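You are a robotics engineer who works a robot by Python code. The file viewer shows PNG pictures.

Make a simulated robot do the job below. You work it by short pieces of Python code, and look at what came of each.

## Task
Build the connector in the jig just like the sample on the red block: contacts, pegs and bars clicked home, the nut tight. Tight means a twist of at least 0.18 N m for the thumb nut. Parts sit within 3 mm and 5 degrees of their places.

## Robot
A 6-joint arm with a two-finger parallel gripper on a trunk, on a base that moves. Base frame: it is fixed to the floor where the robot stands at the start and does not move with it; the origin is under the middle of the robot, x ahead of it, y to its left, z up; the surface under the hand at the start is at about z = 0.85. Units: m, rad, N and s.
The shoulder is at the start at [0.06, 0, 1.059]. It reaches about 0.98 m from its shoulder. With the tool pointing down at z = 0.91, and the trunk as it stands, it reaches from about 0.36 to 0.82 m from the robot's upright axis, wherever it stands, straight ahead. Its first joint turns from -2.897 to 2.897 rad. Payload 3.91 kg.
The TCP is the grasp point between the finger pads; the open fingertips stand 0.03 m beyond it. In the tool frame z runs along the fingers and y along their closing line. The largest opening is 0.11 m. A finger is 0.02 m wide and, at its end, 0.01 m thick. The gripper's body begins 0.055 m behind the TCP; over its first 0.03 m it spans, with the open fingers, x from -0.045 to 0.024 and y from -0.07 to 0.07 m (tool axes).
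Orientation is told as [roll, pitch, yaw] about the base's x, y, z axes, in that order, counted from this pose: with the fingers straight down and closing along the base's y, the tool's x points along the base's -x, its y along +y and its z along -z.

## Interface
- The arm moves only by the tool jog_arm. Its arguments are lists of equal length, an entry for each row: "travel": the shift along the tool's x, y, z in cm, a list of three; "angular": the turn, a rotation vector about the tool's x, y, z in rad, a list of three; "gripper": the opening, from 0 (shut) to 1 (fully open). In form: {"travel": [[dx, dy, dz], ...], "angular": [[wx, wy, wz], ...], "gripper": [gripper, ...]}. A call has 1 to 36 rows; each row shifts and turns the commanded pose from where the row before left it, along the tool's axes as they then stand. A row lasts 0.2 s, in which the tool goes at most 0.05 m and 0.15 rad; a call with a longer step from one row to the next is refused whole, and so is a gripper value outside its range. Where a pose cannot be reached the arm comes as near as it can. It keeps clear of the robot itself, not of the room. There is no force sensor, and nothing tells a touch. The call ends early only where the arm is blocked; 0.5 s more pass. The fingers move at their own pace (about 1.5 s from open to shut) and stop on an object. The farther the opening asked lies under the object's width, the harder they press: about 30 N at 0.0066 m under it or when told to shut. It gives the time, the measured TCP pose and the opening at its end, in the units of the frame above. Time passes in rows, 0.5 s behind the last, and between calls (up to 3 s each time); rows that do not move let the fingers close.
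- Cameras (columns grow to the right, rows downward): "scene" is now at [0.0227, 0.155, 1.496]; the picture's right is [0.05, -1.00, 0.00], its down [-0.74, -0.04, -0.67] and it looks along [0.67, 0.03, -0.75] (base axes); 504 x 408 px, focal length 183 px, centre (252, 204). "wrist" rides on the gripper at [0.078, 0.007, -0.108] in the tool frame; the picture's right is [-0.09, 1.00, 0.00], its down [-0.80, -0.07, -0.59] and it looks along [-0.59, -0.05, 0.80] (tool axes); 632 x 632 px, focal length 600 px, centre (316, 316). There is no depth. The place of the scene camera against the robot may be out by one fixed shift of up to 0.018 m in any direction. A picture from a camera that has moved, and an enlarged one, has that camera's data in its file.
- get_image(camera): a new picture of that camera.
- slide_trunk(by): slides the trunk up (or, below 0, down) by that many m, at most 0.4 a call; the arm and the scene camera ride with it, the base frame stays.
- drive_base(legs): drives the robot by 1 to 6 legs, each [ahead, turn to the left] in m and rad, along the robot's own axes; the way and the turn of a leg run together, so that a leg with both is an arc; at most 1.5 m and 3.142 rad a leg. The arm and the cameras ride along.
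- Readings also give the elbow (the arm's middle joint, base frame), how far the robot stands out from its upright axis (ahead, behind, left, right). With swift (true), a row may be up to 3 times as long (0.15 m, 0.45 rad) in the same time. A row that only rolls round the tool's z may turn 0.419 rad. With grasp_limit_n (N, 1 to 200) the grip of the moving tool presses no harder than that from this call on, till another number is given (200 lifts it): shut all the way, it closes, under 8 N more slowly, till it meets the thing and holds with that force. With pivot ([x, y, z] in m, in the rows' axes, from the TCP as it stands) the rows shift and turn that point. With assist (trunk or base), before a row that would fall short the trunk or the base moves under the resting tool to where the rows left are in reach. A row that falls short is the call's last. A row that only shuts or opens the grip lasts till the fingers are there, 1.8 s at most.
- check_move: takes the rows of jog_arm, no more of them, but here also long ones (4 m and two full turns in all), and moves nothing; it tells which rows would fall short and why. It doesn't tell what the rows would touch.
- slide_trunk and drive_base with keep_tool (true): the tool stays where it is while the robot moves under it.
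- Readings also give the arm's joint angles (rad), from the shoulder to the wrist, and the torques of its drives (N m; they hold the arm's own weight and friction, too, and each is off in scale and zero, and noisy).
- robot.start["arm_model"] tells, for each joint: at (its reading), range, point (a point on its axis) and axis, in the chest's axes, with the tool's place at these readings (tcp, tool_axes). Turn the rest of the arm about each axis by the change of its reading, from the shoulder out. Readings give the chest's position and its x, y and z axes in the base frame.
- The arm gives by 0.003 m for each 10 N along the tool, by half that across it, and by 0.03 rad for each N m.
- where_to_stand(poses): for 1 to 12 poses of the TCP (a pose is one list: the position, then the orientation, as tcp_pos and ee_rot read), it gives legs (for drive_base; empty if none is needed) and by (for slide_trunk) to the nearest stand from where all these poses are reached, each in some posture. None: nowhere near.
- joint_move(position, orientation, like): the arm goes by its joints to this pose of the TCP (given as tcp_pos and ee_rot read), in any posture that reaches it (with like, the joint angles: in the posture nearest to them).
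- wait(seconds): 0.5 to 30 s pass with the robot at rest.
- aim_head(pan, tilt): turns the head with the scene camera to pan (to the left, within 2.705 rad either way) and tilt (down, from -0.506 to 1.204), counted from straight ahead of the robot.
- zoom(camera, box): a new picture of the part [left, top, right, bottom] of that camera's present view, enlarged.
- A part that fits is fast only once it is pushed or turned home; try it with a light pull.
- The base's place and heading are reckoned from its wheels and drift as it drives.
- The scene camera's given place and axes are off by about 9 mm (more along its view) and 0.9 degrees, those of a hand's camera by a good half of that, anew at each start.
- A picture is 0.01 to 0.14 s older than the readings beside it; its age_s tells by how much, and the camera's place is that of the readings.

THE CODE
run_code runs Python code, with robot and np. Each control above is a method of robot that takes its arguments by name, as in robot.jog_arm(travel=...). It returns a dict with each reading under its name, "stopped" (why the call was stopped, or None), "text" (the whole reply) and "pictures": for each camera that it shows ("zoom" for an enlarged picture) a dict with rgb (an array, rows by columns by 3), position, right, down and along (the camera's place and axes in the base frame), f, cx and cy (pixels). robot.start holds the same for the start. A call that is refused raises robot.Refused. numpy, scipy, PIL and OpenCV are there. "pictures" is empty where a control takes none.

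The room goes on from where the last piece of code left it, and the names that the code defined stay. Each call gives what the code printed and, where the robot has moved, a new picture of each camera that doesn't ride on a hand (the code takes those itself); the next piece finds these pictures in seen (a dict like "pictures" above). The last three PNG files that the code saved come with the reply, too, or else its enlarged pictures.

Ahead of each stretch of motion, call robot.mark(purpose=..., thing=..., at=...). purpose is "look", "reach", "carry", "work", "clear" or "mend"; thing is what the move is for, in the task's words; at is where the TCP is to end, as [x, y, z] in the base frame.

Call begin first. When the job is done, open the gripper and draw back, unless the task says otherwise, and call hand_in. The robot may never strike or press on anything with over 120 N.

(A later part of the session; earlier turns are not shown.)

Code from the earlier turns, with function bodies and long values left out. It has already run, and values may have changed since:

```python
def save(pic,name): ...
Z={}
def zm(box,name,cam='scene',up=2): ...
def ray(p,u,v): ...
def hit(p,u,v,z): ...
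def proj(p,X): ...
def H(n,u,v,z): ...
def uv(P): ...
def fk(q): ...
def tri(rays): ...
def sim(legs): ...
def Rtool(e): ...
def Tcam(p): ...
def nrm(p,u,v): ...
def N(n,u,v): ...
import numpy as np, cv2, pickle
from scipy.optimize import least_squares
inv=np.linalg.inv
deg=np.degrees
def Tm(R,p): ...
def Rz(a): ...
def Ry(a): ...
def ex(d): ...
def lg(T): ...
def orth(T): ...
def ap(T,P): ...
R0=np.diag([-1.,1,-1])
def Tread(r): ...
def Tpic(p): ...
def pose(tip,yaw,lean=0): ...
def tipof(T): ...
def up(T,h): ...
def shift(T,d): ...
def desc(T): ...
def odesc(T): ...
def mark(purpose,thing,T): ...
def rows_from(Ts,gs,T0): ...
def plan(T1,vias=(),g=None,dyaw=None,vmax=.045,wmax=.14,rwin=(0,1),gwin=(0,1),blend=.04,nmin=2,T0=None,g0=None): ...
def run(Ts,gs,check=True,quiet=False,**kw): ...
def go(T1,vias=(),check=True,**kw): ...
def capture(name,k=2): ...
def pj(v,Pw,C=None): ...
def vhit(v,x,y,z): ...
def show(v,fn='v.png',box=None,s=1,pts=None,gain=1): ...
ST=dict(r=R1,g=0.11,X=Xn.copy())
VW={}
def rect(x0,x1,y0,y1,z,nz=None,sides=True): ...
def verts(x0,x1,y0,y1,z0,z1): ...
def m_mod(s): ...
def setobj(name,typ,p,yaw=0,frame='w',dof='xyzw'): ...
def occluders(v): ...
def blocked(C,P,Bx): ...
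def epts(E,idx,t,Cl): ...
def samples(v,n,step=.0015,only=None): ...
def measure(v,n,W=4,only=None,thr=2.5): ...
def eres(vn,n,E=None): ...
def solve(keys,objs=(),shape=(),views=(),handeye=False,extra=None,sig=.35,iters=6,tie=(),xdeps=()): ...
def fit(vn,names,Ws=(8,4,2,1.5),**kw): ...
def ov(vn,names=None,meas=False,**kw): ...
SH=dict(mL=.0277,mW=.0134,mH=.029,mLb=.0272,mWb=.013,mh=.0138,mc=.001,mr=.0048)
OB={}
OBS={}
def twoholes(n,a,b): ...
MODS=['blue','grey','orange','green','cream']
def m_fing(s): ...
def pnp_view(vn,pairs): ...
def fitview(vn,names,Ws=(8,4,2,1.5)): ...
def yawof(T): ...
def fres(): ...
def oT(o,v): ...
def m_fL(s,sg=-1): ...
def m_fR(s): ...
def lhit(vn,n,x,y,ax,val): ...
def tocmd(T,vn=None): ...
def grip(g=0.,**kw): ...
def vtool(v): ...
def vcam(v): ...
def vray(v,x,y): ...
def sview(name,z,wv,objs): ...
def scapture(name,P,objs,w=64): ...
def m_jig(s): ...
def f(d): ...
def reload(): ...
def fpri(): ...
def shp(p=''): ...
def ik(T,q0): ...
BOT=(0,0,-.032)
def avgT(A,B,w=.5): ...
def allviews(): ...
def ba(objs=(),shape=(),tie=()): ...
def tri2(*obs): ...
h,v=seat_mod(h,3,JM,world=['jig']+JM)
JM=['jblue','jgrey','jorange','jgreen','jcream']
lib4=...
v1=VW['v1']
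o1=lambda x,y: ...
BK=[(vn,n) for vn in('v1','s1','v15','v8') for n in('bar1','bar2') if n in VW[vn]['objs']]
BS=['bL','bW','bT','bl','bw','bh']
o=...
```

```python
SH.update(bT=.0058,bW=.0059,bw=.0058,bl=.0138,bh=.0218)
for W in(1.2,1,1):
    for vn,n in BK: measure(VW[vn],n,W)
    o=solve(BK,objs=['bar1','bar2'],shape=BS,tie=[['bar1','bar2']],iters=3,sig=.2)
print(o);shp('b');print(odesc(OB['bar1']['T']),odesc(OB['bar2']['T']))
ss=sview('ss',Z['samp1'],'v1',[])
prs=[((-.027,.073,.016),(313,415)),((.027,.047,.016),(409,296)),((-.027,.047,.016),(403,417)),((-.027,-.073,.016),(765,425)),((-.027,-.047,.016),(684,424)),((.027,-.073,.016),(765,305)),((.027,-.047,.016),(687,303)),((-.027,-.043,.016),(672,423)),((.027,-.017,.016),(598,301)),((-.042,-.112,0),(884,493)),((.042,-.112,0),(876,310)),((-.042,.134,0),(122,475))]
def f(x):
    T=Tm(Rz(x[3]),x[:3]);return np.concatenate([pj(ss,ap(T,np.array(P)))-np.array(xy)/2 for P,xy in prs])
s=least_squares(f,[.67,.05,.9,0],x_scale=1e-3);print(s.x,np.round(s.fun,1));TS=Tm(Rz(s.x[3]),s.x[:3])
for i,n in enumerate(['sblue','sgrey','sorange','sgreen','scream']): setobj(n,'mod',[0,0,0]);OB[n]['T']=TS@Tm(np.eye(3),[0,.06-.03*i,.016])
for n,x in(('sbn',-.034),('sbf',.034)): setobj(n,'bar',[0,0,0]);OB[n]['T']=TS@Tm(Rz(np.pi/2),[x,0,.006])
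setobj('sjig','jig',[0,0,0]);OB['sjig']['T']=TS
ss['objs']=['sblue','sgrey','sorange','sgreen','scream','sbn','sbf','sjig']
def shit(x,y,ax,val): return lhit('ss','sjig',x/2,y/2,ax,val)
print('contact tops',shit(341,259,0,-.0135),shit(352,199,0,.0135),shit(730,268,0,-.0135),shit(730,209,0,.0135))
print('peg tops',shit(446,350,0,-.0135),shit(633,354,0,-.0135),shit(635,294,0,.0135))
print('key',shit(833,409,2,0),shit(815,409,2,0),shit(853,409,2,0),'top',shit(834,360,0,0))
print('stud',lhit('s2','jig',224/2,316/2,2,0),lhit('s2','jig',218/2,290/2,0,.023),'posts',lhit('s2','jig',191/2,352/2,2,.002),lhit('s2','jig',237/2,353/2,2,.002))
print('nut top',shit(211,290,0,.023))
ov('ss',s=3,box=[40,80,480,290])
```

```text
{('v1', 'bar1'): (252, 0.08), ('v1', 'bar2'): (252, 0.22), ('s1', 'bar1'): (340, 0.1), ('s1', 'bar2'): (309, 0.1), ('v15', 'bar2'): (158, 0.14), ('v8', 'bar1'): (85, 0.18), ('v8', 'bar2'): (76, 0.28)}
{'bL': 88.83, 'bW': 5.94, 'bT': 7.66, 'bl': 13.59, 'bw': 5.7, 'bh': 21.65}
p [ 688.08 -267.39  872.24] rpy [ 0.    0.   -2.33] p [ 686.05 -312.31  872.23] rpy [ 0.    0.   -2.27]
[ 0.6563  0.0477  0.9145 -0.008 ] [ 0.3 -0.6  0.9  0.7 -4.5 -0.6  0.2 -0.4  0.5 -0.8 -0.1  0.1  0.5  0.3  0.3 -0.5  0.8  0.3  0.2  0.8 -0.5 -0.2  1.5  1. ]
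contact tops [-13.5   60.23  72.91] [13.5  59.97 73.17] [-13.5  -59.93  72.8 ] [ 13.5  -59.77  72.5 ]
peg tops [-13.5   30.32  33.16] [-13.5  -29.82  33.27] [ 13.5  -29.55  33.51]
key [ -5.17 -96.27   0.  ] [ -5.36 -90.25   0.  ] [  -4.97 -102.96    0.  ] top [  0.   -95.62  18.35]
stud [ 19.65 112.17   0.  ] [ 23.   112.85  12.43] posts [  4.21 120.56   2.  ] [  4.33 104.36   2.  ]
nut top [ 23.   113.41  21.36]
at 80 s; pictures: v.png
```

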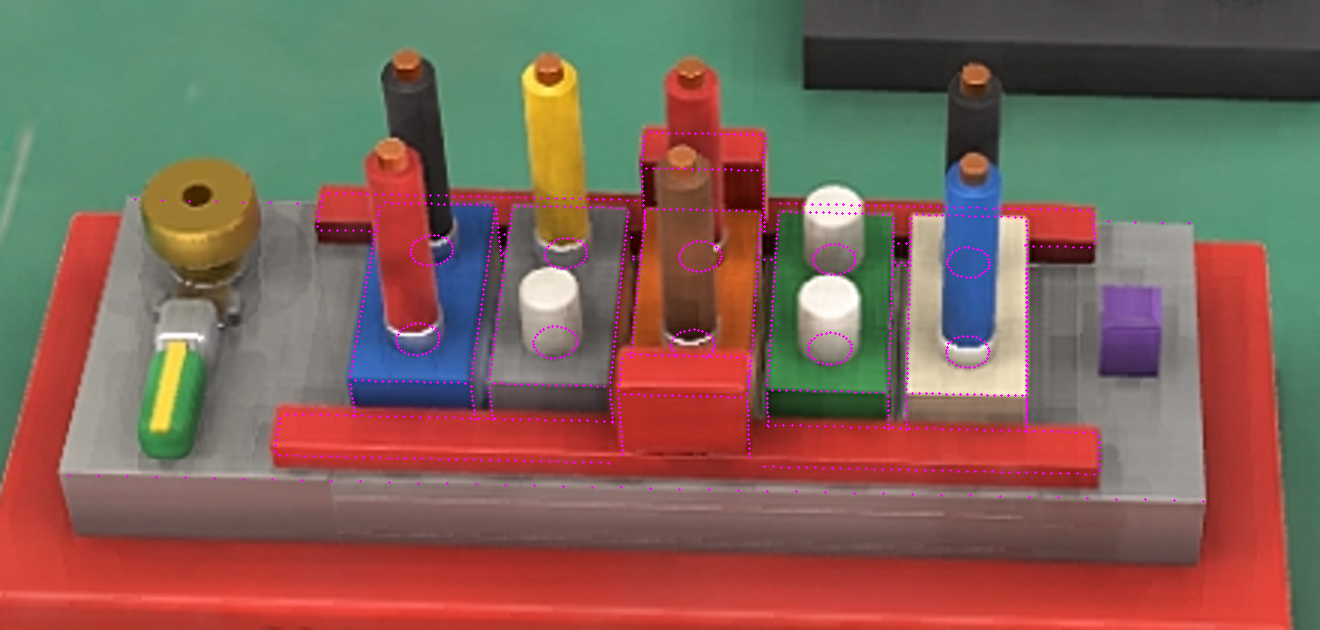

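```python
SM=['sblue','sgrey','sorange','sgreen','scream']
for n in SM: OB[n]['dof']=''
ss['sig']=np.array([.004]*3+[.002]*3)
for W in(1.5,1,1):
    for n in SM+['sjig']: measure(ss,n,W,only=(range(4) if n!='sjig' else [49,51]))
    o=solve([('ss',n) for n in SM+['sjig']],views=['ss'],sig=.2)
print(o,ss['d'])
print('near bar',[shit(*p) for p in [(400,433,0,-.028),(400,449,0,-.040),(400,474,0,-.040),(536,395,0,-.028),(536,408,0,-.04)]])
print('far bar',[shit(*p) for p in [(780,298,0,.040),(780,311,0,.028),(780,333,0,.028),(570,246,0,.04)]])
show(ss,s=8,box=[225,110,420,250],fn='a.png')
print(lhit('v15','bar2',200*2/.65/2,140/.65,1,.006))
ov('v8',['bar1','bar2'],box=[520,420,960,860],s=2,fn='b.png')
```

```text
{('ss', 'sblue'): (103, 0.24), ('ss', 'sgrey'): (106, 0.24), ('ss', 'sorange'): (81, 0.31), ('ss', 'sgreen'): (105, 0.28), ('ss', 'scream'): (103, 0.32), ('ss', 'sjig'): (50, 0.26)} [ 0.0007 -0.0003  0.0023 -0.0005 -0.0005 -0.0022]
near bar [array([-28.  ,  44.96,   8.41]), array([-40.  ,  43.24,  14.33]), array([-40.  ,  44.2 ,   2.03]), array([-28.  ,   0.15,  28.32]), array([-40.  ,  -0.87,  35.46])]
far bar [array([ 40.  , -78.78,   6.47]), array([ 28.  , -78.45,  12.26]), array([ 28.  , -78.92,   1.54]), array([40.  , -6.92, 28.8 ])]
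[ -3.01   6.   -15.5 ]
at 80 s; pictures: a.png, b.png
```

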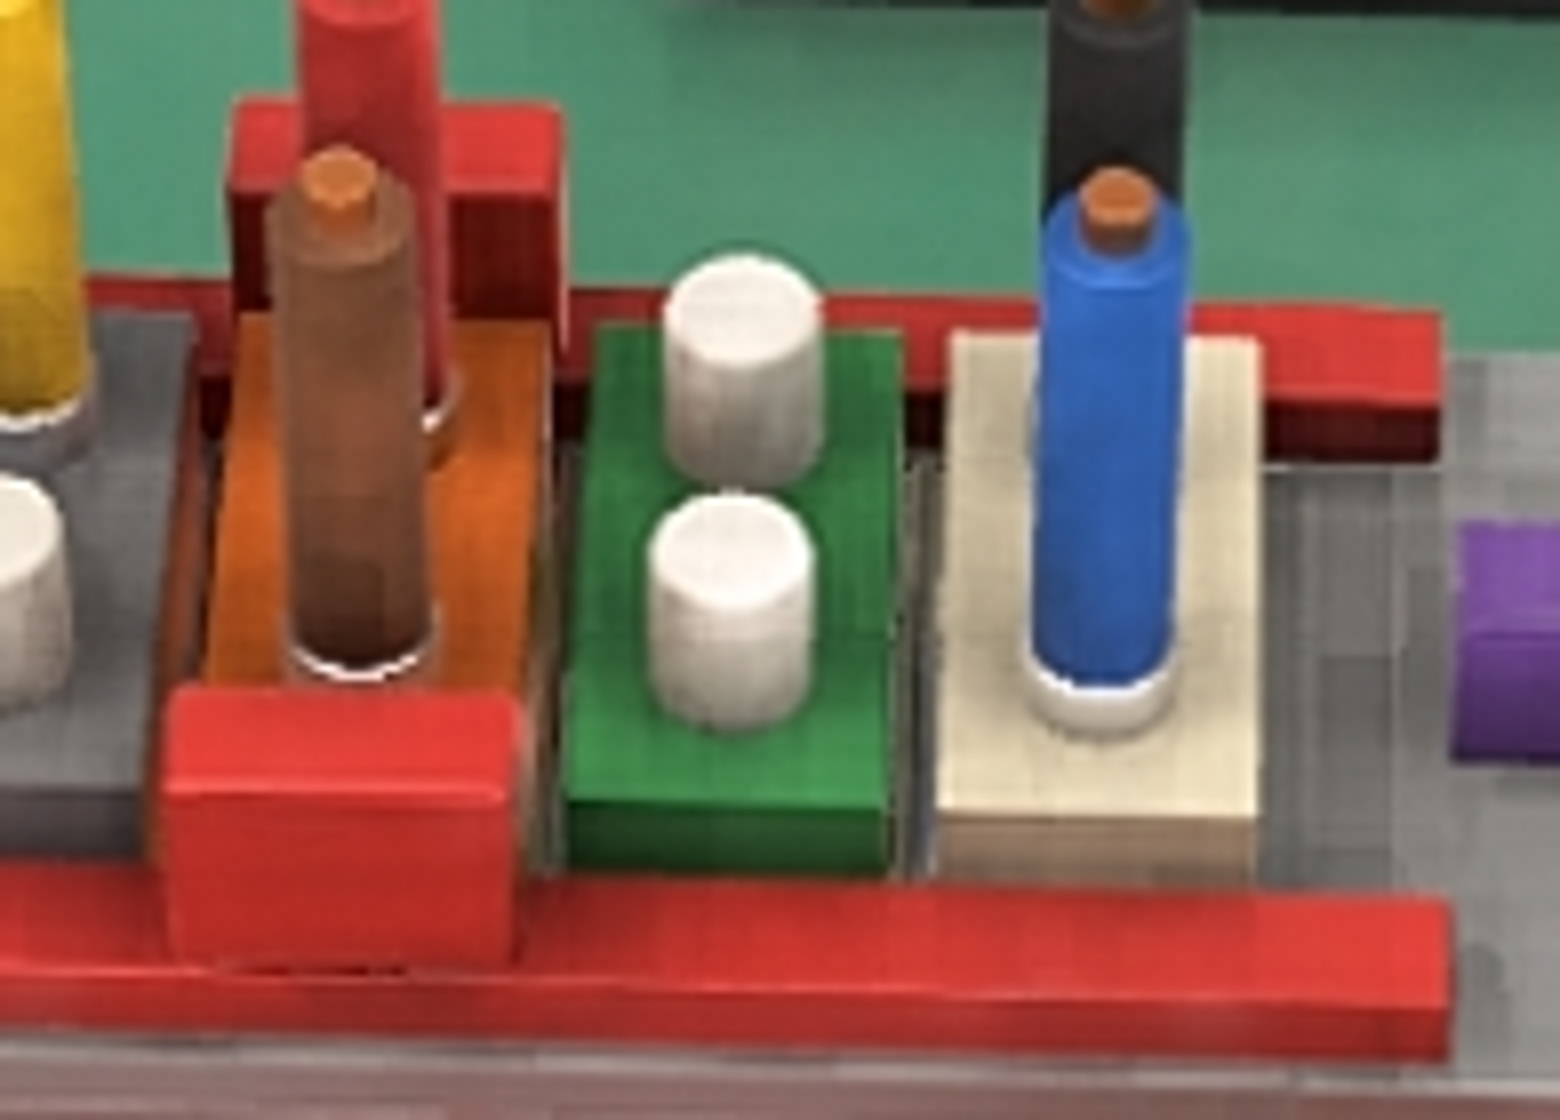

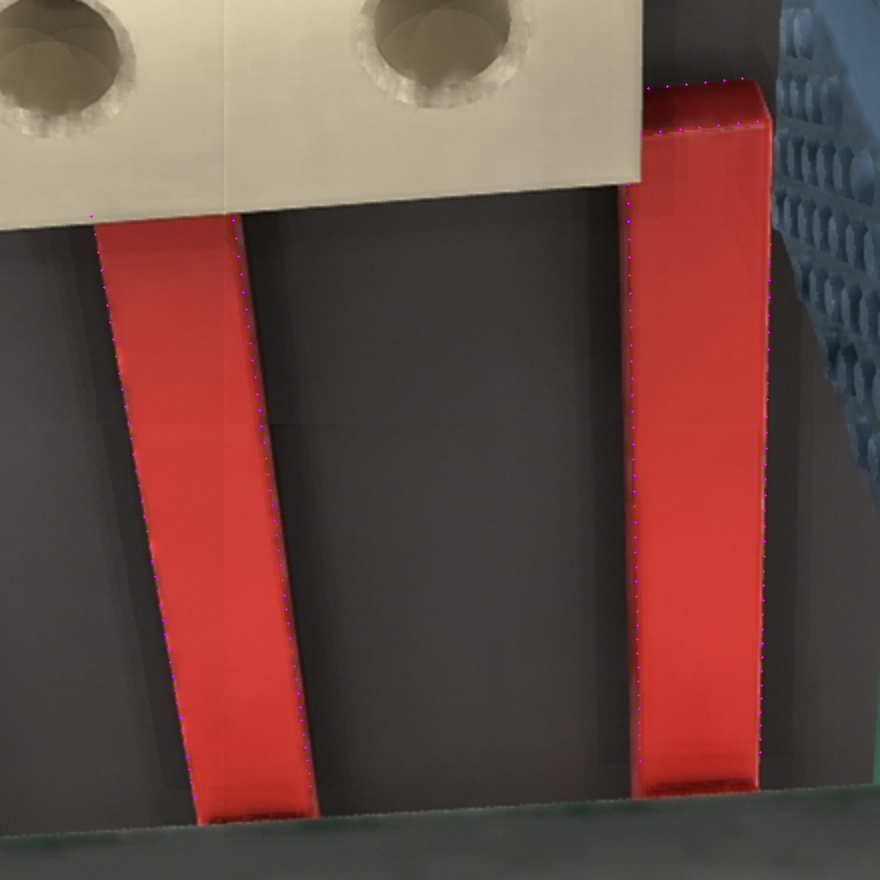

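```python
T=OB['bar1']['T'];G=pose(T[:3,3]+[0,0,SH['bh']-.0105],yawof(T))
mark('reach','first bar',G);p=tipof(ST['cmd'])
release_to(.068,G,[p+[0,0,.05],[.53,-.10,.945],tipof(G)+[0,0,.05]],g=.026,rwin=(.07,.86),gwin=(.12,.7),blend=.035)
v=look(nv(),['bar1','bar2'],['bar1','bar2'],k=4);ST['vpick']=v['name']
print(odesc(inv(vtool(v))@T))
ov(v['name'],s=.5)
s=scapture('sj1',Jp(0,0,.01),['jig']+JM,w=84);ov('sj1',s=2,fn='a.png',box=[0,90,504,320])
```

```text
t84.8 rows 19 tip [ 688.1 -267.4  883.4] rpy [ 0.    0.   -2.33] | read-cmd mm [-0.5  1.1  0.9] mrad [ 2.  1. -4.] open 26.6 tq [0.71, -17.38, -1.69, -7.98, -0.04, -0.23, -0.08]
v23 {('v23', 'bar1'): (170, 0.43), ('v23', 'bar2'): (121, 0.23)} true-cmd [-0.34  0.66  0.66] [ 1.3  0.7 -3. ]
p [-0.38 -0.66 41.81] rpy [179.92   0.04 179.83]
at 85 s; pictures: scene, v.png, a.png
```

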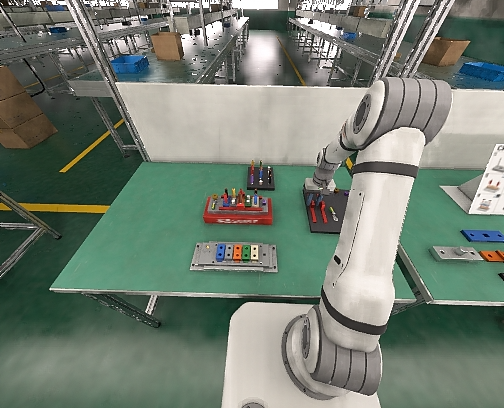

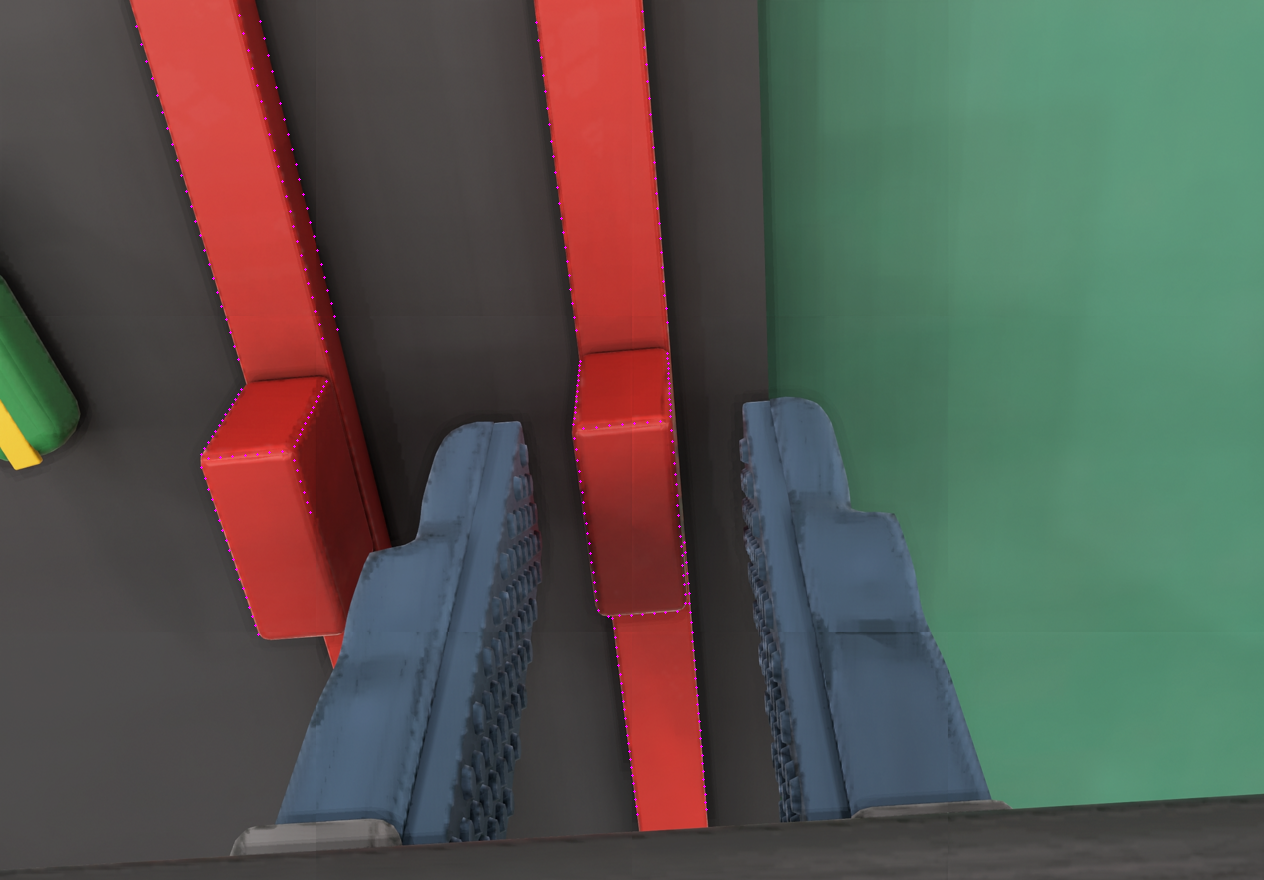

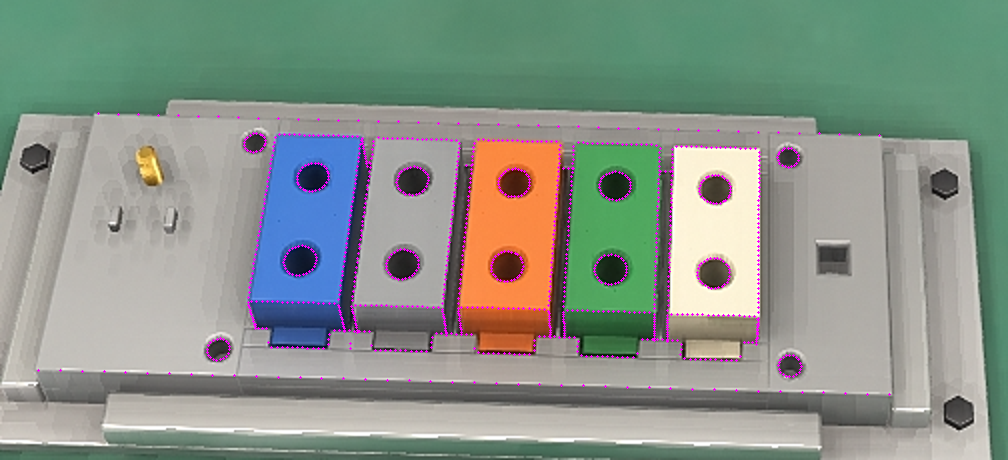

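```python
lib2=open('lib2.py').read()
lib2=lib2.replace("        else:\n            a,b=np.array(e[1],float),np.array(e[2],float);ax=",
"""        elif e[0]=='r':
            a,b=np.array(e[1],float),np.array(e[2],float);nn=np.add(e[3][0],e[3][1]);ax=(b-a)/np.linalg.norm(b-a);q=np.cross(ax,Cl-a+e[4]*nn);q/=np.linalg.norm(q);q*=np.sign(q@nn)
            P[m]=a*(1-tt)+b*tt+e[4]*(q-nn)
        else:
            a,b=np.array(e[1],float),np.array(e[2],float);ax=""")
lib2=lib2.replace("        if e[0]!='s' and not isinstance(e[3],str):","""        if e[0]=='r':
            w=Cl-np.add(e[1],e[2])/2;d1,d2=w@e[3][0]+e[4],w@e[3][1]+e[4]
            if d1*d2>0: continue
            mg=min(.3,(e[4]+.001)/Ln);t=np.linspace(mg,1-mg,m)
        elif e[0]!='s' and not isinstance(e[3],str):""")
lib2=lib2.replace("[.0022 if E[i][0]=='c' else .0003 for i in idx]","[.0022 if E[i][0]=='c' else .008 if E[i][0] in 'rs' else .0003 for i in idx]")
open('lib2.py','w').write(lib2)
lib4+=r'''
def rbox(x0,x1,y0,y1,z0,z1,r,bottom=True):
    E=[]
    for z,sz in ((z1,1),(z0,-1))[:2 if bottom else 1]:
        E+=[('r',(x0,y,z),(x1,y,z),[(0,sy,0),(0,0,sz)],r) for y,sy in((y0,-1),(y1,1))]
        E+=[('r',(x,y0,z),(x,y1,z),[(sx,0,0),(0,0,sz)],r) for x,sx in((x0,-1),(x1,1))]
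    return E+[('r',(x,y,z0),(x,y,z1),[(sx,0,0),(0,sy,0)],r) for x,sx in((x0,-1),(x1,1)) for y,sy in((y0,-1),(y1,1))]
def m_bar(s):
    A=rbox(-s.bL,-s.bl-.003,-s.bW,s.bW,-s.bT,0,s.br);B=rbox(s.bl+.003,s.bL,-s.bW,s.bW,-s.bT,0,s.br)
    E=[A[i] for i in(0,1,2,4,5,6)]+[B[i] for i in(0,1,3,4,5,7)]+rbox(-s.bl,s.bl,-s.bw,s.bw,0,s.bh,s.bq,False)
    return E,[((-s.bL,-s.bW+.0003,-s.bT),(s.bL,s.bW-.0003,-.0003)),((-s.bl+.0004,-s.bw+.0004,-.001),(s.bl-.0004,s.bw-.0004,s.bh-.0004))]
MODELS['bar']=m_bar
'''
open('lib4.py','w').write(lib4);reload()
SH.update(br=.0008,bq=.0014,bL=.089,bW=.006,bT=.007,bl=.014,bw=.006,bh=.022);BS+=['br','bq']
BK+=[('v23','bar1'),('v23','bar2')]
for W in(2.5,1.5,1.2):
    for vn,n in BK: measure(VW[vn],n,W)
    o=solve(BK,objs=['bar1','bar2'],shape=BS,views=['v23'],tie=[['bar1','bar2']],iters=3,sig=.15)
print(o);shp('b');print(odesc(OB['bar1']['T']),odesc(OB['bar2']['T']));print(odesc(inv(vtool(v))@OB['bar1']['T']))
r=grip();assert .008<r['opening']<.014
h='hbar0';hold(h,'bar',inv(vtool(v))@OB['bar1']['T']);OB[h]['T'][1,3]=0;OB[h]['T'][:3,:3]=R0
Hv=J(.034,0,SH['bT']+.017,90)@inv(OB[h]['T']);print(desc(Hv))
mark('carry','first bar',up(Hv,-.017));G=ST['cmd']
carry(Hv,[tipof(G)+[0,0,.075],[.535,-.11,.965],tipof(Hv)+[0,0,.045]],rwin=(.12,.8),blend=.035)
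v=look(nv(),[h,'jig']+JM,['jig']+JM,h,k=4)
ov(v['name'],s=.5);s=scapture('sb1',Jp(.02,0,.01),['jig',h]+JM,w=84);show(s,s=2.4,fn='a.png',box=[0,90,504,320])
```

```text
{('v1', 'bar1'): (227, 0.08), ('v1', 'bar2'): (227, 0.04), ('s1', 'bar1'): (221, 0.11), ('s1', 'bar2'): (202, 0.1), ('v15', 'bar2'): (102, 0.08), ('v8', 'bar1'): (78, 0.17), ('v8', 'bar2'): (76, 0.13), ('v23', 'bar1'): (152, 0.05), ('v23', 'bar2'): (76, 0.03)}
{'bL': 88.95, 'bW': 6.03, 'bT': 9.72, 'bl': 14.16, 'bw': 6.09, 'bh': 21.48, 'br': 1.86, 'bq': 1.91}
p [ 688.07 -267.4   873.07] rpy [ 0.    0.   -2.34] p [ 686.1  -312.33  873.07] rpy [ 0.    0.   -2.27]
p [-0.29 -0.76 41.18] rpy [179.91   0.05 179.89]
t85.6 rows 1 tip [ 688.1 -267.4  883.4] rpy [ 0.    0.   -2.33] | read-cmd mm [0.7 0.4 1.1] mrad [ 0.  1. -4.] open 10.8 tq [0.31, -18.13, -1.8, -7.56, -0.01, -0.15, -0.06]
tip [479.2  50.  914.8] rpy [ 0.    0.   89.28]
t89.6 rows 19 tip [479.2  50.  914.8] rpy [ 0.    0.   89.28] | read-cmd mm [ 0.5 -0.2  2.2] mrad [1. 7. 1.] open 10.8 tq [1.39, -11.57, -1.82, -7.14, -0.04, -0.2, -0.14]
v24 {('v24', 'jig'): (128, 1.0), ('v24', 'jblue'): (44, 0.11), ('v24', 'jgrey'): (79, 0.11), ('v24', 'jorange'): (147, 0.18), ('v24', 'jgreen'): (186, 0.18), ('v24', 'jcream'): (30, 0.52), ('v24', 'hbar0'): (119, 0.23)} true-cmd [-0.45  0.24  0.57] [1.2 6.2 1. ]
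  in hand p [ 0.42 -0.4  40.21] rpy [ 178.1     0.65 -179.78] | in jig p [33.88 -0.47 28.26] rpy [-1.54 -0.71 89.83]
at 90 s; pictures: scene, v.png, a.png
```

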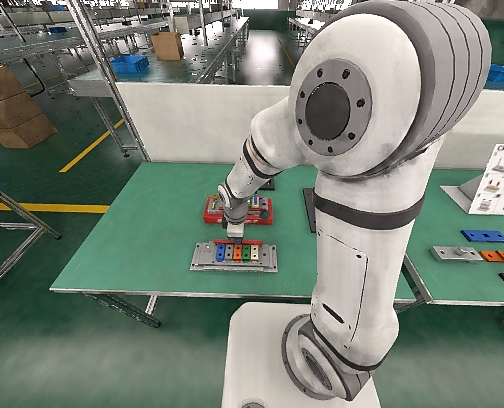

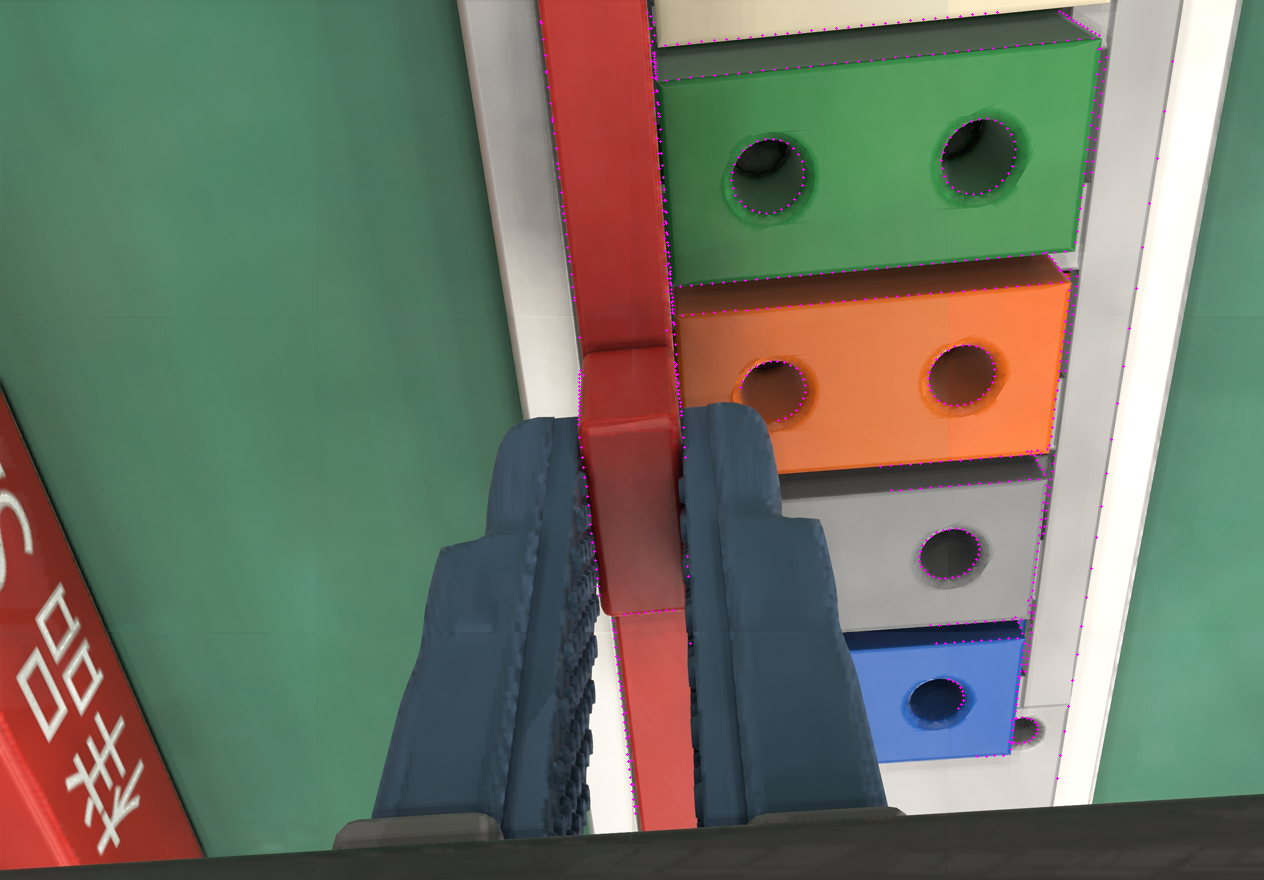

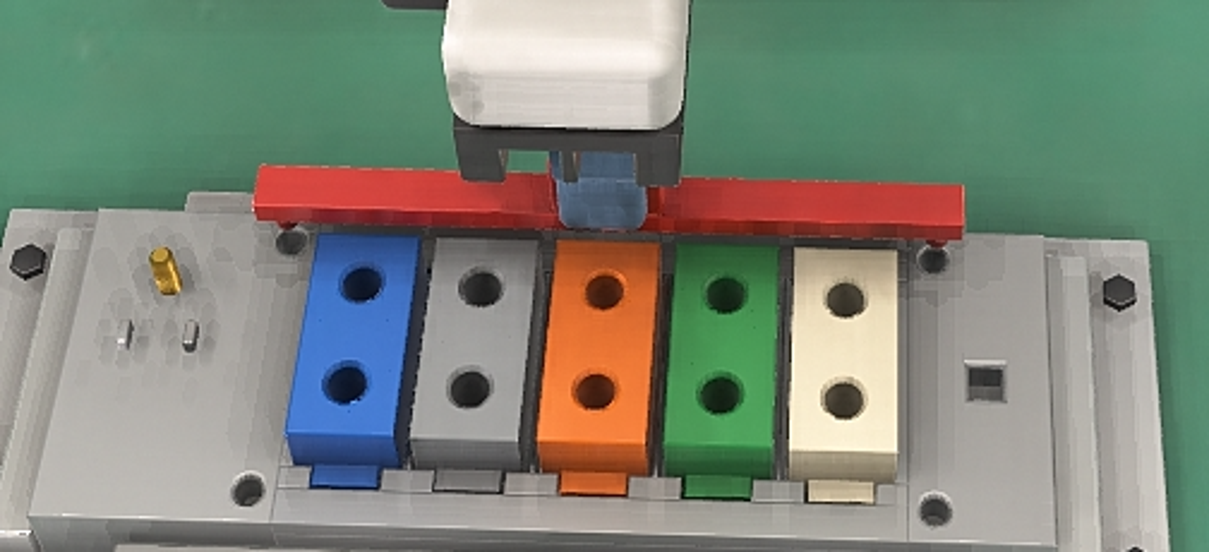

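```python
SH.update(br=.001,bT=.008)
for n in('bar1','bar2'): OB[n]['T'][2,3]=.8728
OB[h]['T']=Tm(R0,[-.0003,0,.0412]);OB[h]['dof']='xyzpw'
keys=[('v24',n) for n in JM+[h]]+[('sb1',n) for n in JM+[h,'jig']]
OBS.pop(('v24','jig'))
for n in JM+['jig']: measure(VW['sj1'],n,1.2)
print(solve([k for k in OBS if k[1] in JM+['jig']],objs=JM,views=['sj1','v20','v21','v22','v24','v16','v17','v18'],sig=.2,iters=2).__len__())
for n in JM: print(n,odesc(inv(OB['jig']['T'])@OB[n]['T']))
for W in(3,2,1.5,1.2):
    for vn,n in keys: measure(VW[vn],n,W if n==h else 1.2)
    o=solve(keys+BK,objs=[h,'bar1','bar2'],shape=['bL','bW','bT','bl','bw','bh','bq'],views=['v24','sb1','v23'],tie=[['bar1','bar2']],iters=3,sig=.15)
print(o);shp('b');print(odesc(OB[h]['T']),odesc(injig(h)))
for e in(1,-1): print('pin',pinjig(h,(e*.083,0,-SH['bT']-.009)))
ov('sb1',[h],s=2.4,fn='a.png',box=[0,120,504,240])
s1_=scapture('sb1l',Jp(.034,.083,.012),[h,'jig'],w=16);s2_=scapture('sb1r',Jp(.034,-.083,.012),[h,'jig'],w=16)
for s_,fn in((s1_,'b.png'),(s2_,'c.png')):
    show(s_,fn=fn,pts=[(pj(s_,ap(oT(OB[h],s_),np.array([[e*.083,0,-SH['bT']-z] for e in(1,-1) for z in(.005,.01,.015)]))),(0,255,255)),(samples(s_,h)[2],(255,0,255)),(samples(s_,'jig')[2],(255,0,255))])
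```

```text
52
jblue p [ 0.37 60.43 15.83] rpy [0.   0.   0.04]
jgrey p [ 0.08 30.46 15.83] rpy [ 0.    0.   -0.01]
jorange p [ 0.36 -0.2  15.99] rpy [ 0.    0.   -0.17]
jgreen p [  0.41 -30.41  15.9 ] rpy [ 0.    0.   -0.03]
jcream p [  0.06 -60.34  15.83] rpy [0.   0.   0.02]
{('v24', 'jblue'): (44, 0.1), ('v24', 'jgrey'): (79, 0.06), ('v24', 'jorange'): (157, 0.07), ('v24', 'jgreen'): (187, 0.08), ('v24', 'jcream'): (31, 0.02), ('v24', 'hbar0'): (100, 0.25), ('sb1', 'jblue'): (202, 0.19), ('sb1', 'jgrey'): (167, 0.17), ('sb1', 'jorange'): (165, 0.17), ('sb1', 'jgreen'): (183, 0.29), ('sb1', 'jcream'): (188, 0.18), ('sb1', 'hbar0'): (142, 0.25), ('sb1', 'jig'): (260, 0.29), ('v1', 'bar1'): (227, 0.07), ('v1', 'bar2'): (227, 0.04), ('s1', 'bar1'): (221, 0.12), ('s1', 'bar2'): (202, 0.11), ('v15', 'bar2'): (102, 0.11), ('v8', 'bar1'): (78, 0.16), ('v8', 'bar2'): (76, 0.13), ('v23', 'bar1'): (152, 0.05), ('v23', 'bar2'): (76, 0.04)}
{'bL': 88.99, 'bW': 6.02, 'bT': 8.41, 'bl': 14.13, 'bw': 6.08, 'bh': 22.1, 'br': 1.0, 'bq': 1.87}
p [ 0.66  0.07 40.29] rpy [179.99   1.13 179.44] p [33.52 -0.9  28.41] rpy [ 0.35 -1.21 90.62]
pin [32.51 82.44 12.75]
pin [ 34.3  -83.51   9.25]
at 90 s; pictures: a.png, b.png, c.png
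```

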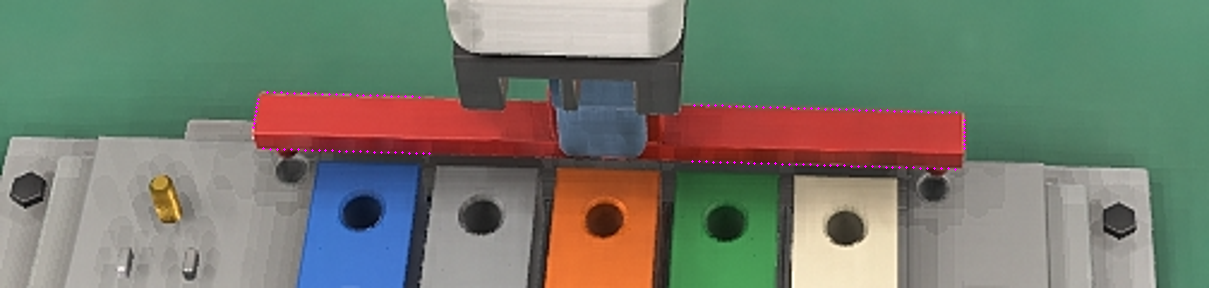

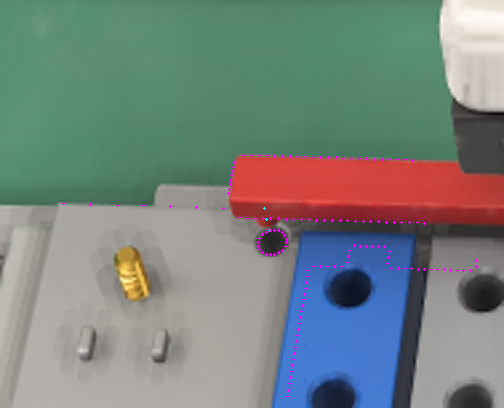

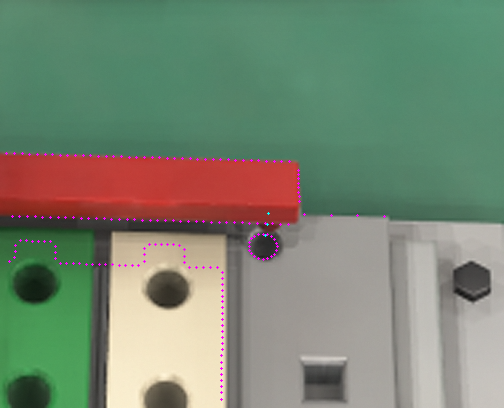

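```python
lib2=open('lib2.py').read()
lib2=lib2.replace("    g=np.linalg.norm(gaussian_filter1d(pr,1.2,axis=1,order=1),axis=2)*8","    if OB[n].get('feat') is not None: pr=pr@np.array(OB[n]['feat'],float).reshape(3,-1)\n    g=np.linalg.norm(gaussian_filter1d(pr,1.2,axis=1,order=1),axis=2)*8")
open('lib2.py','w').write(lib2);reload()
OB[h]['feat']=[1,-1,0];OB[h]['T']=Tm(R0,[-.0003,0,.041])
for W in(2,1.5,1.2):
    for vn in('v24','sb1'): measure(VW[vn],h,W,thr=5)
    o=solve(keys,objs=[h],views=['v24','sb1'],iters=3,sig=.15)
print({k:o[k] for k in o if k[1]==h},odesc(OB[h]['T']),odesc(injig(h)))
for vn in('v24','sb1'):
    ob=OBS[(vn,h)];e=eres(vn,h);print(vn,{int(i):(int((ob['idx']==i).sum()),round(float(np.median(e[ob['idx']==i])),2)) for i in np.unique(ob['idx'])})
print({k:round(x*1000,2) for k,x in ST['sd'].items() if k[0]=='o'})
ov('v24',[h],meas=True,box=[1020,0,1440,900],fn='a.png');ov('v24',[h],meas=True,box=[1100,900,1500,1680],fn='b.png')
```

```text
{('v24', 'hbar0'): (99, 0.16), ('sb1', 'hbar0'): (142, 0.24)} p [ 0.53 -0.21 40.62] rpy [180.     0.34 179.88] p [33.8  -0.76 28.09] rpy [ 0.36 -0.42 90.19]
v24 {0: (20, 0.14), 4: (19, -0.37), 6: (22, -0.01), 12: (16, -0.07), 15: (8, 0.1), 16: (14, 1.11)}
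sb1 {0: (39, 0.06), 2: (8, 0.01), 4: (39, -0.39), 6: (23, 0.09), 8: (8, -0.5), 10: (25, -0.08)}
{('o', 'hbar0', 0): np.float64(0.1), ('o', 'hbar0', 1): np.float64(0.03), ('o', 'hbar0', 2): np.float64(0.14), ('o', 'hbar0', 4): np.float64(2.26), ('o', 'hbar0', 5): np.float64(0.72)}
at 90 s; pictures: a.png, b.png
```

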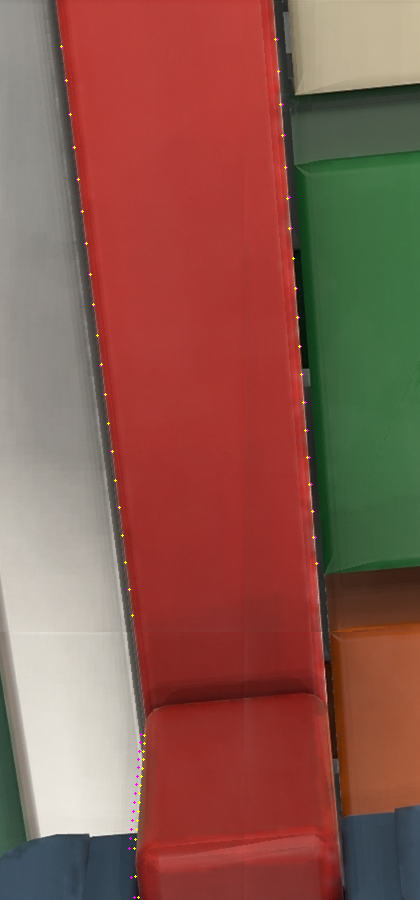

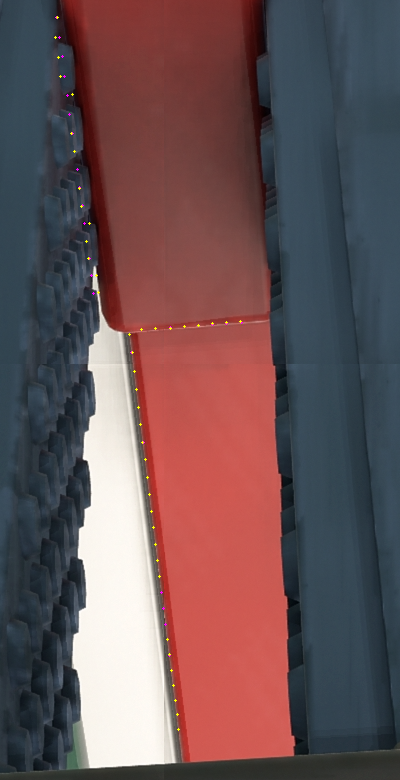

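```python
OB[h]['dof']='xzp'
T=aim(h,J(.034,0,SH['bT']+.013,90))
line([(up(T,.002),2),(up(T,-.0055),3)])
def lookbar(h,near=False):
    h=again(h);v=capture(nv(),4);v['objs']=[h,'jig']+JM+[n for n in('jbarF',) if n in OB];vn=v['name']
    fitview(vn,JM,(4,2.5,1.5,1.2))
    s=scapture('s'+vn,Jp(0,0,.01),v['objs'],w=84)
    ks=[(vn,n) for n in JM+[h]]+[(s['name'],n) for n in JM+[h]]
    for W in(2,1.5,1.2):
        for a,n in ks: measure(VW[a],n,W if n==h else 1.2,thr=5 if n==h else 2.5)
        o=solve(ks,objs=[h],views=[vn,s['name']],iters=3,sig=.15)
    A=vtool(v);print(vn,{k:o[k] for k in o if k[1]==h},'true-cmd',np.round((tipof(A)-tipof(v['Tc']))*1000,2),'\n in hand',odesc(OB[h]['T']),'| in jig',odesc(injig(h)))
    print(' ends (bar bottom)',pinjig(h,(.083,0,-SH['bT'])),pinjig(h,(-.083,0,-SH['bT'])))
    show(s,s=2.4,fn='a.png',box=[0,110,504,300]);return h,v
h,v=lookbar(h)
```

```text
t90.8 rows 5 tip [479.4  50.9 902.6] rpy [-0.36  0.41 89.09] | read-cmd mm [0.3 0.6 1.2] mrad [2. 3. 5.] open 10.8 tq [1.02, -10.98, -1.74, -6.03, 0.06, -0.42, -0.12]
v25 {('v25', 'hbar1'): (100, 0.25), ('sv25', 'hbar1'): (96, 0.21)} true-cmd [-0.26  0.16  1.59] 
 in hand p [ 0.35 -0.21 40.9 ] rpy [180.     0.24 179.88] | in jig p [34.13  0.3  16.41] rpy [-0.2   0.05 90.24]
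 ends (bar bottom) [33.81 83.29  7.92] [ 34.5  -82.71   8.08]
at 91 s; pictures: scene, a.png
```

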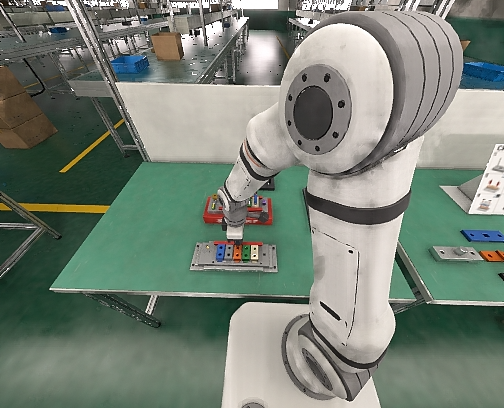

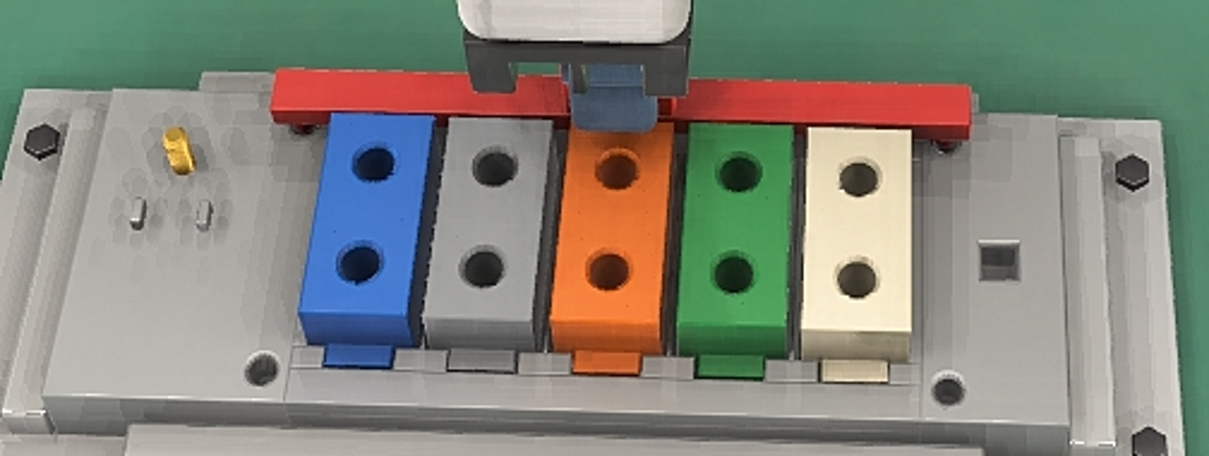

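```python
mark('work','first bar',up(ST['cmd'],-.008))
line([(up(ST['cmd'],-.012),4)])
h,v=lookbar(h)
```

```text
t91.8 rows 4 tip [479.4  50.9 890.6] rpy [-0.36  0.41 89.09] | read-cmd mm [ 0.8 -1.5  5.6] mrad [2. 3. 3.] open 10.8 tq [1.16, -8.46, -1.76, -5.12, -0.06, -0.84, -0.12]
v26 {('v26', 'hbar2'): (100, 0.77), ('sv26', 'hbar2'): (96, 0.21)} true-cmd [-0.4  -0.31  5.44] 
 in hand p [-0.02 -0.21 41.46] rpy [180.     0.19 179.88] | in jig p [33.98  0.2   7.69] rpy [-0.14  0.08 90.16]
 ends (bar bottom) [33.77 83.19 -0.84] [ 34.24 -82.81  -0.6 ]
at 92 s; pictures: scene, a.png
```

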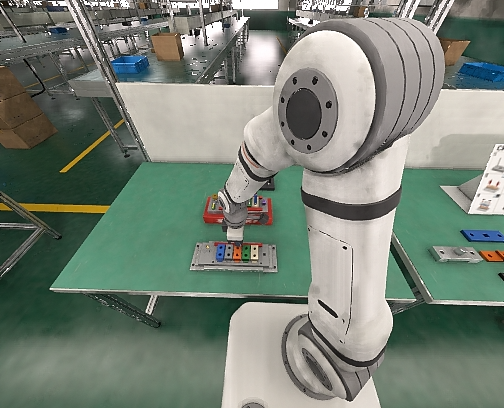

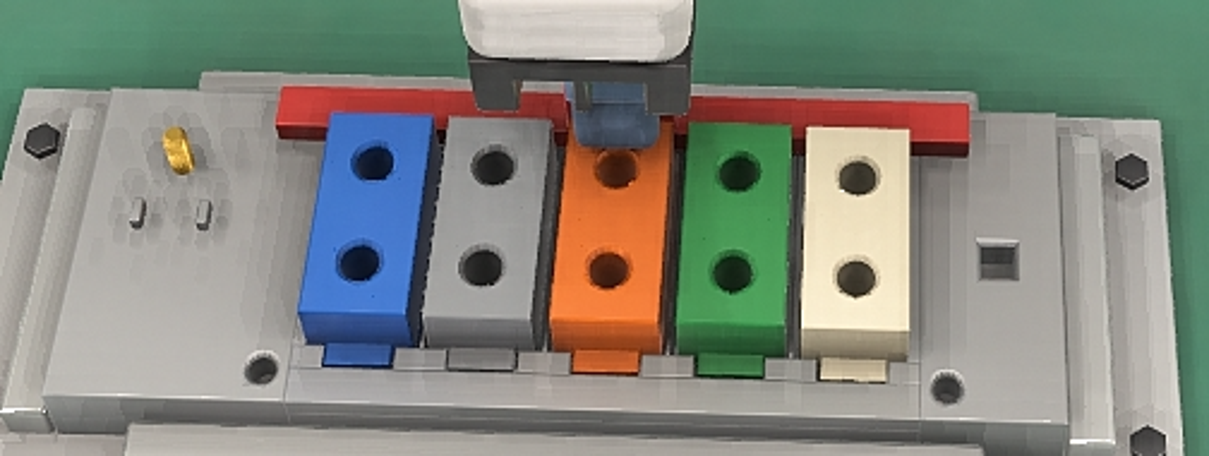

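```python
line([(up(ST['cmd'],.0078),3)])
h,v=lookbar(h)
print(ST['r']['text'])
```

```text
t92.6 rows 3 tip [479.4  50.9 898.4] rpy [-0.36  0.41 89.09] | read-cmd mm [ 1.2 -1.5 -2.1] mrad [2. 3. 3.] open 10.8 tq [1.4, -15.98, -1.74, -10.51, -0.34, -0.53, -0.15]
v27 {('v27', 'hbar3'): (100, 0.82), ('sv27', 'hbar3'): (95, 0.22)} true-cmd [-0.34 -0.34 -2.27] 
 in hand p [-0.12 -0.21 41.6 ] rpy [180.     0.18 179.88] | in jig p [34.04  0.28  7.66] rpy [-0.14  0.09 90.17]
 ends (bar bottom) [33.82 83.26 -0.88] [ 34.3  -82.74  -0.63]
time: 92.6
tcp_pos: [0.3689, 0.3117, 0.9263]
ee_rot: [-0.003, 0.005, 2.157]
opening: 0.0108
joint angles: [-0.627, 0.295, 0.0, 2.313, -0.01, 0.536, -0.948]
joint torques: [1.4, -15.98, -1.74, -10.51, -0.34, -0.53, -0.15]
elbow: [0.2854, 0.1071, 1.4316]
joints allow a turn about the tool's z of: [3.84, -2.094]
trunk travel left (down, up): [-0.484, 0.126]
robot x, y, heading: [0.1795, -0.0659, 0.576]
stands out: [0.423, 0.26, 0.277, 0.263]
chest position: [0.1822, -0.0683, 1.0594]
chest axes: [[0.8393, 0.5437, -0.0004], [-0.5437, 0.8393, -0.0003], [0.0001, 0.0005, 1.0]]
head pan, tilt: [0.051, 0.841]
at 93 s; pictures: scene, a.png
```

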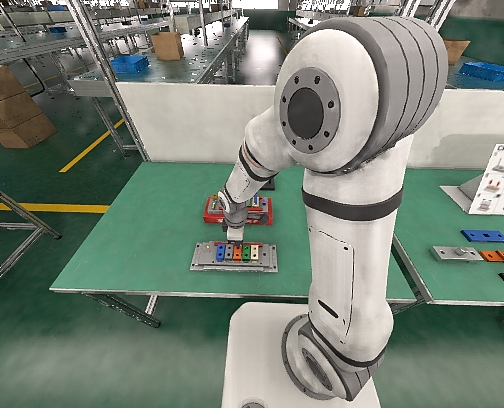

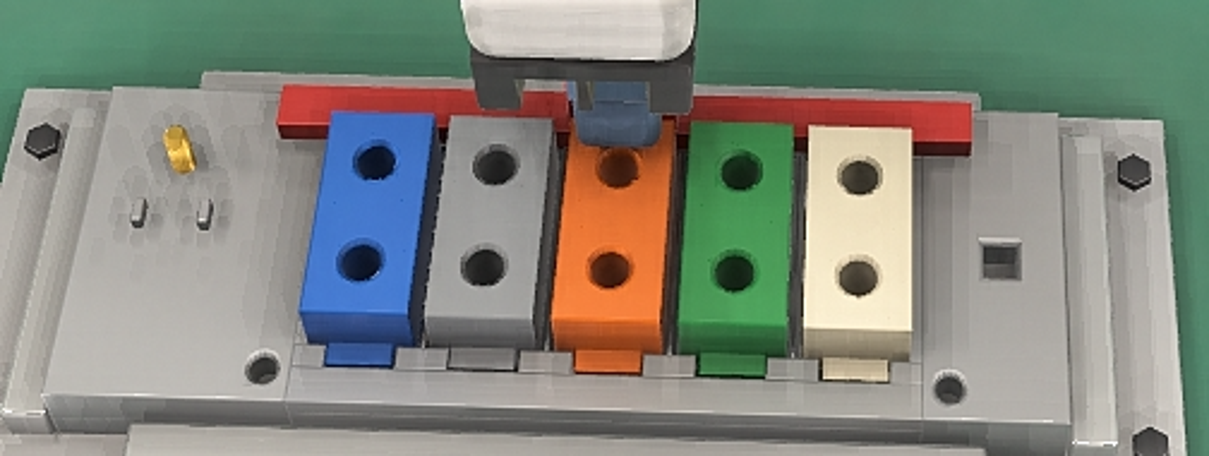

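```python
setobj('jbarF','bar',[0,0,0]);OB['jbarF']['T']=J(.034,0,.008,90)
T=OB['bar2']['T'];G=pose(T[:3,3]+[0,0,.011],yawof(T))
mark('reach','second bar',G);p=tipof(ST['cmd'])
release_to(.026,G,[p+[0,0,.05],[.545,-.12,.945],tipof(G)+[0,0,.05]],rwin=(.09,.86),blend=.035)
v=look(nv(),['bar2'],['bar2'],k=4);ST['vpick']=v['name'];print(odesc(inv(vtool(v))@T))
r=grip();assert .008<r['opening']<.014
h='hbas0';hold(h,'bar',inv(vtool(v))@T,dof='xyzpw');OB[h]['T'][1,3]=-.0001;OB[h]['T'][:3,:3]=R0;OB[h]['feat']=[1,-1,0]
Hv=J(-.034,0,.008+.0185,90)@inv(OB[h]['T']);print(desc(Hv))
mark('carry','second bar',up(Hv,-.018));G=ST['cmd']
carry(Hv,[tipof(G)+[0,0,.075],[.515,-.11,.965],tipof(Hv)+[0,0,.05]],rwin=(.12,.8),blend=.035)
h,v=lookbar(h);ov(v['name'],s=.4)
```

```text
t97.3 rows 19 tip [ 686.1 -312.3  883.4] rpy [ 0.    0.   -2.27] | read-cmd mm [ 0.6 -0.1  0.4] mrad [-2.  3. -1.] open 25.9 tq [0.73, -18.21, -1.73, -7.52, -0.04, -0.17, -0.11]
v28 {('v28', 'bar2'): (151, 0.06)} true-cmd [-0.34  0.28  0.33] [-2.2  2.3 -1.5]
p [-0.38 -0.24 41.33] rpy [-179.87    0.13  179.92]
t98.1 rows 1 tip [ 686.1 -312.3  883.4] rpy [ 0.    0.   -2.27] | read-cmd mm [ 0.8 -0.2  0.1] mrad [-2.  3. -1.] open 10.9 tq [0.73, -18.14, -1.74, -7.81, -0.01, -0.09, -0.1]
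tip [411.2  50.8 914.7] rpy [ 0.    0.   89.28]
t102.4 rows 20 tip [411.2  50.8 914.7] rpy [ 0.    0.   89.28] | read-cmd mm [0.5 1.7 1.3] mrad [-1.  3. -1.] open 10.9 tq [0.73, -9.25, -1.74, -6.41, -0.07, -0.24, -0.07]
v29 {('v29', 'hbas1'): (102, 0.15), ('sv29', 'hbas1'): (133, 0.25)} true-cmd [-0.45  0.33  2.15] 
 in hand p [-0.22  0.04 41.28] rpy [180.     0.43 179.92] | in jig p [-34.63   0.17  28.7 ] rpy [ 0.21 -0.43 90.15]
 ends (bar bottom) [-34.87  83.23  20.91] [-34.44 -82.77  19.67]
at 102 s; pictures: scene, a.png, v.png
```

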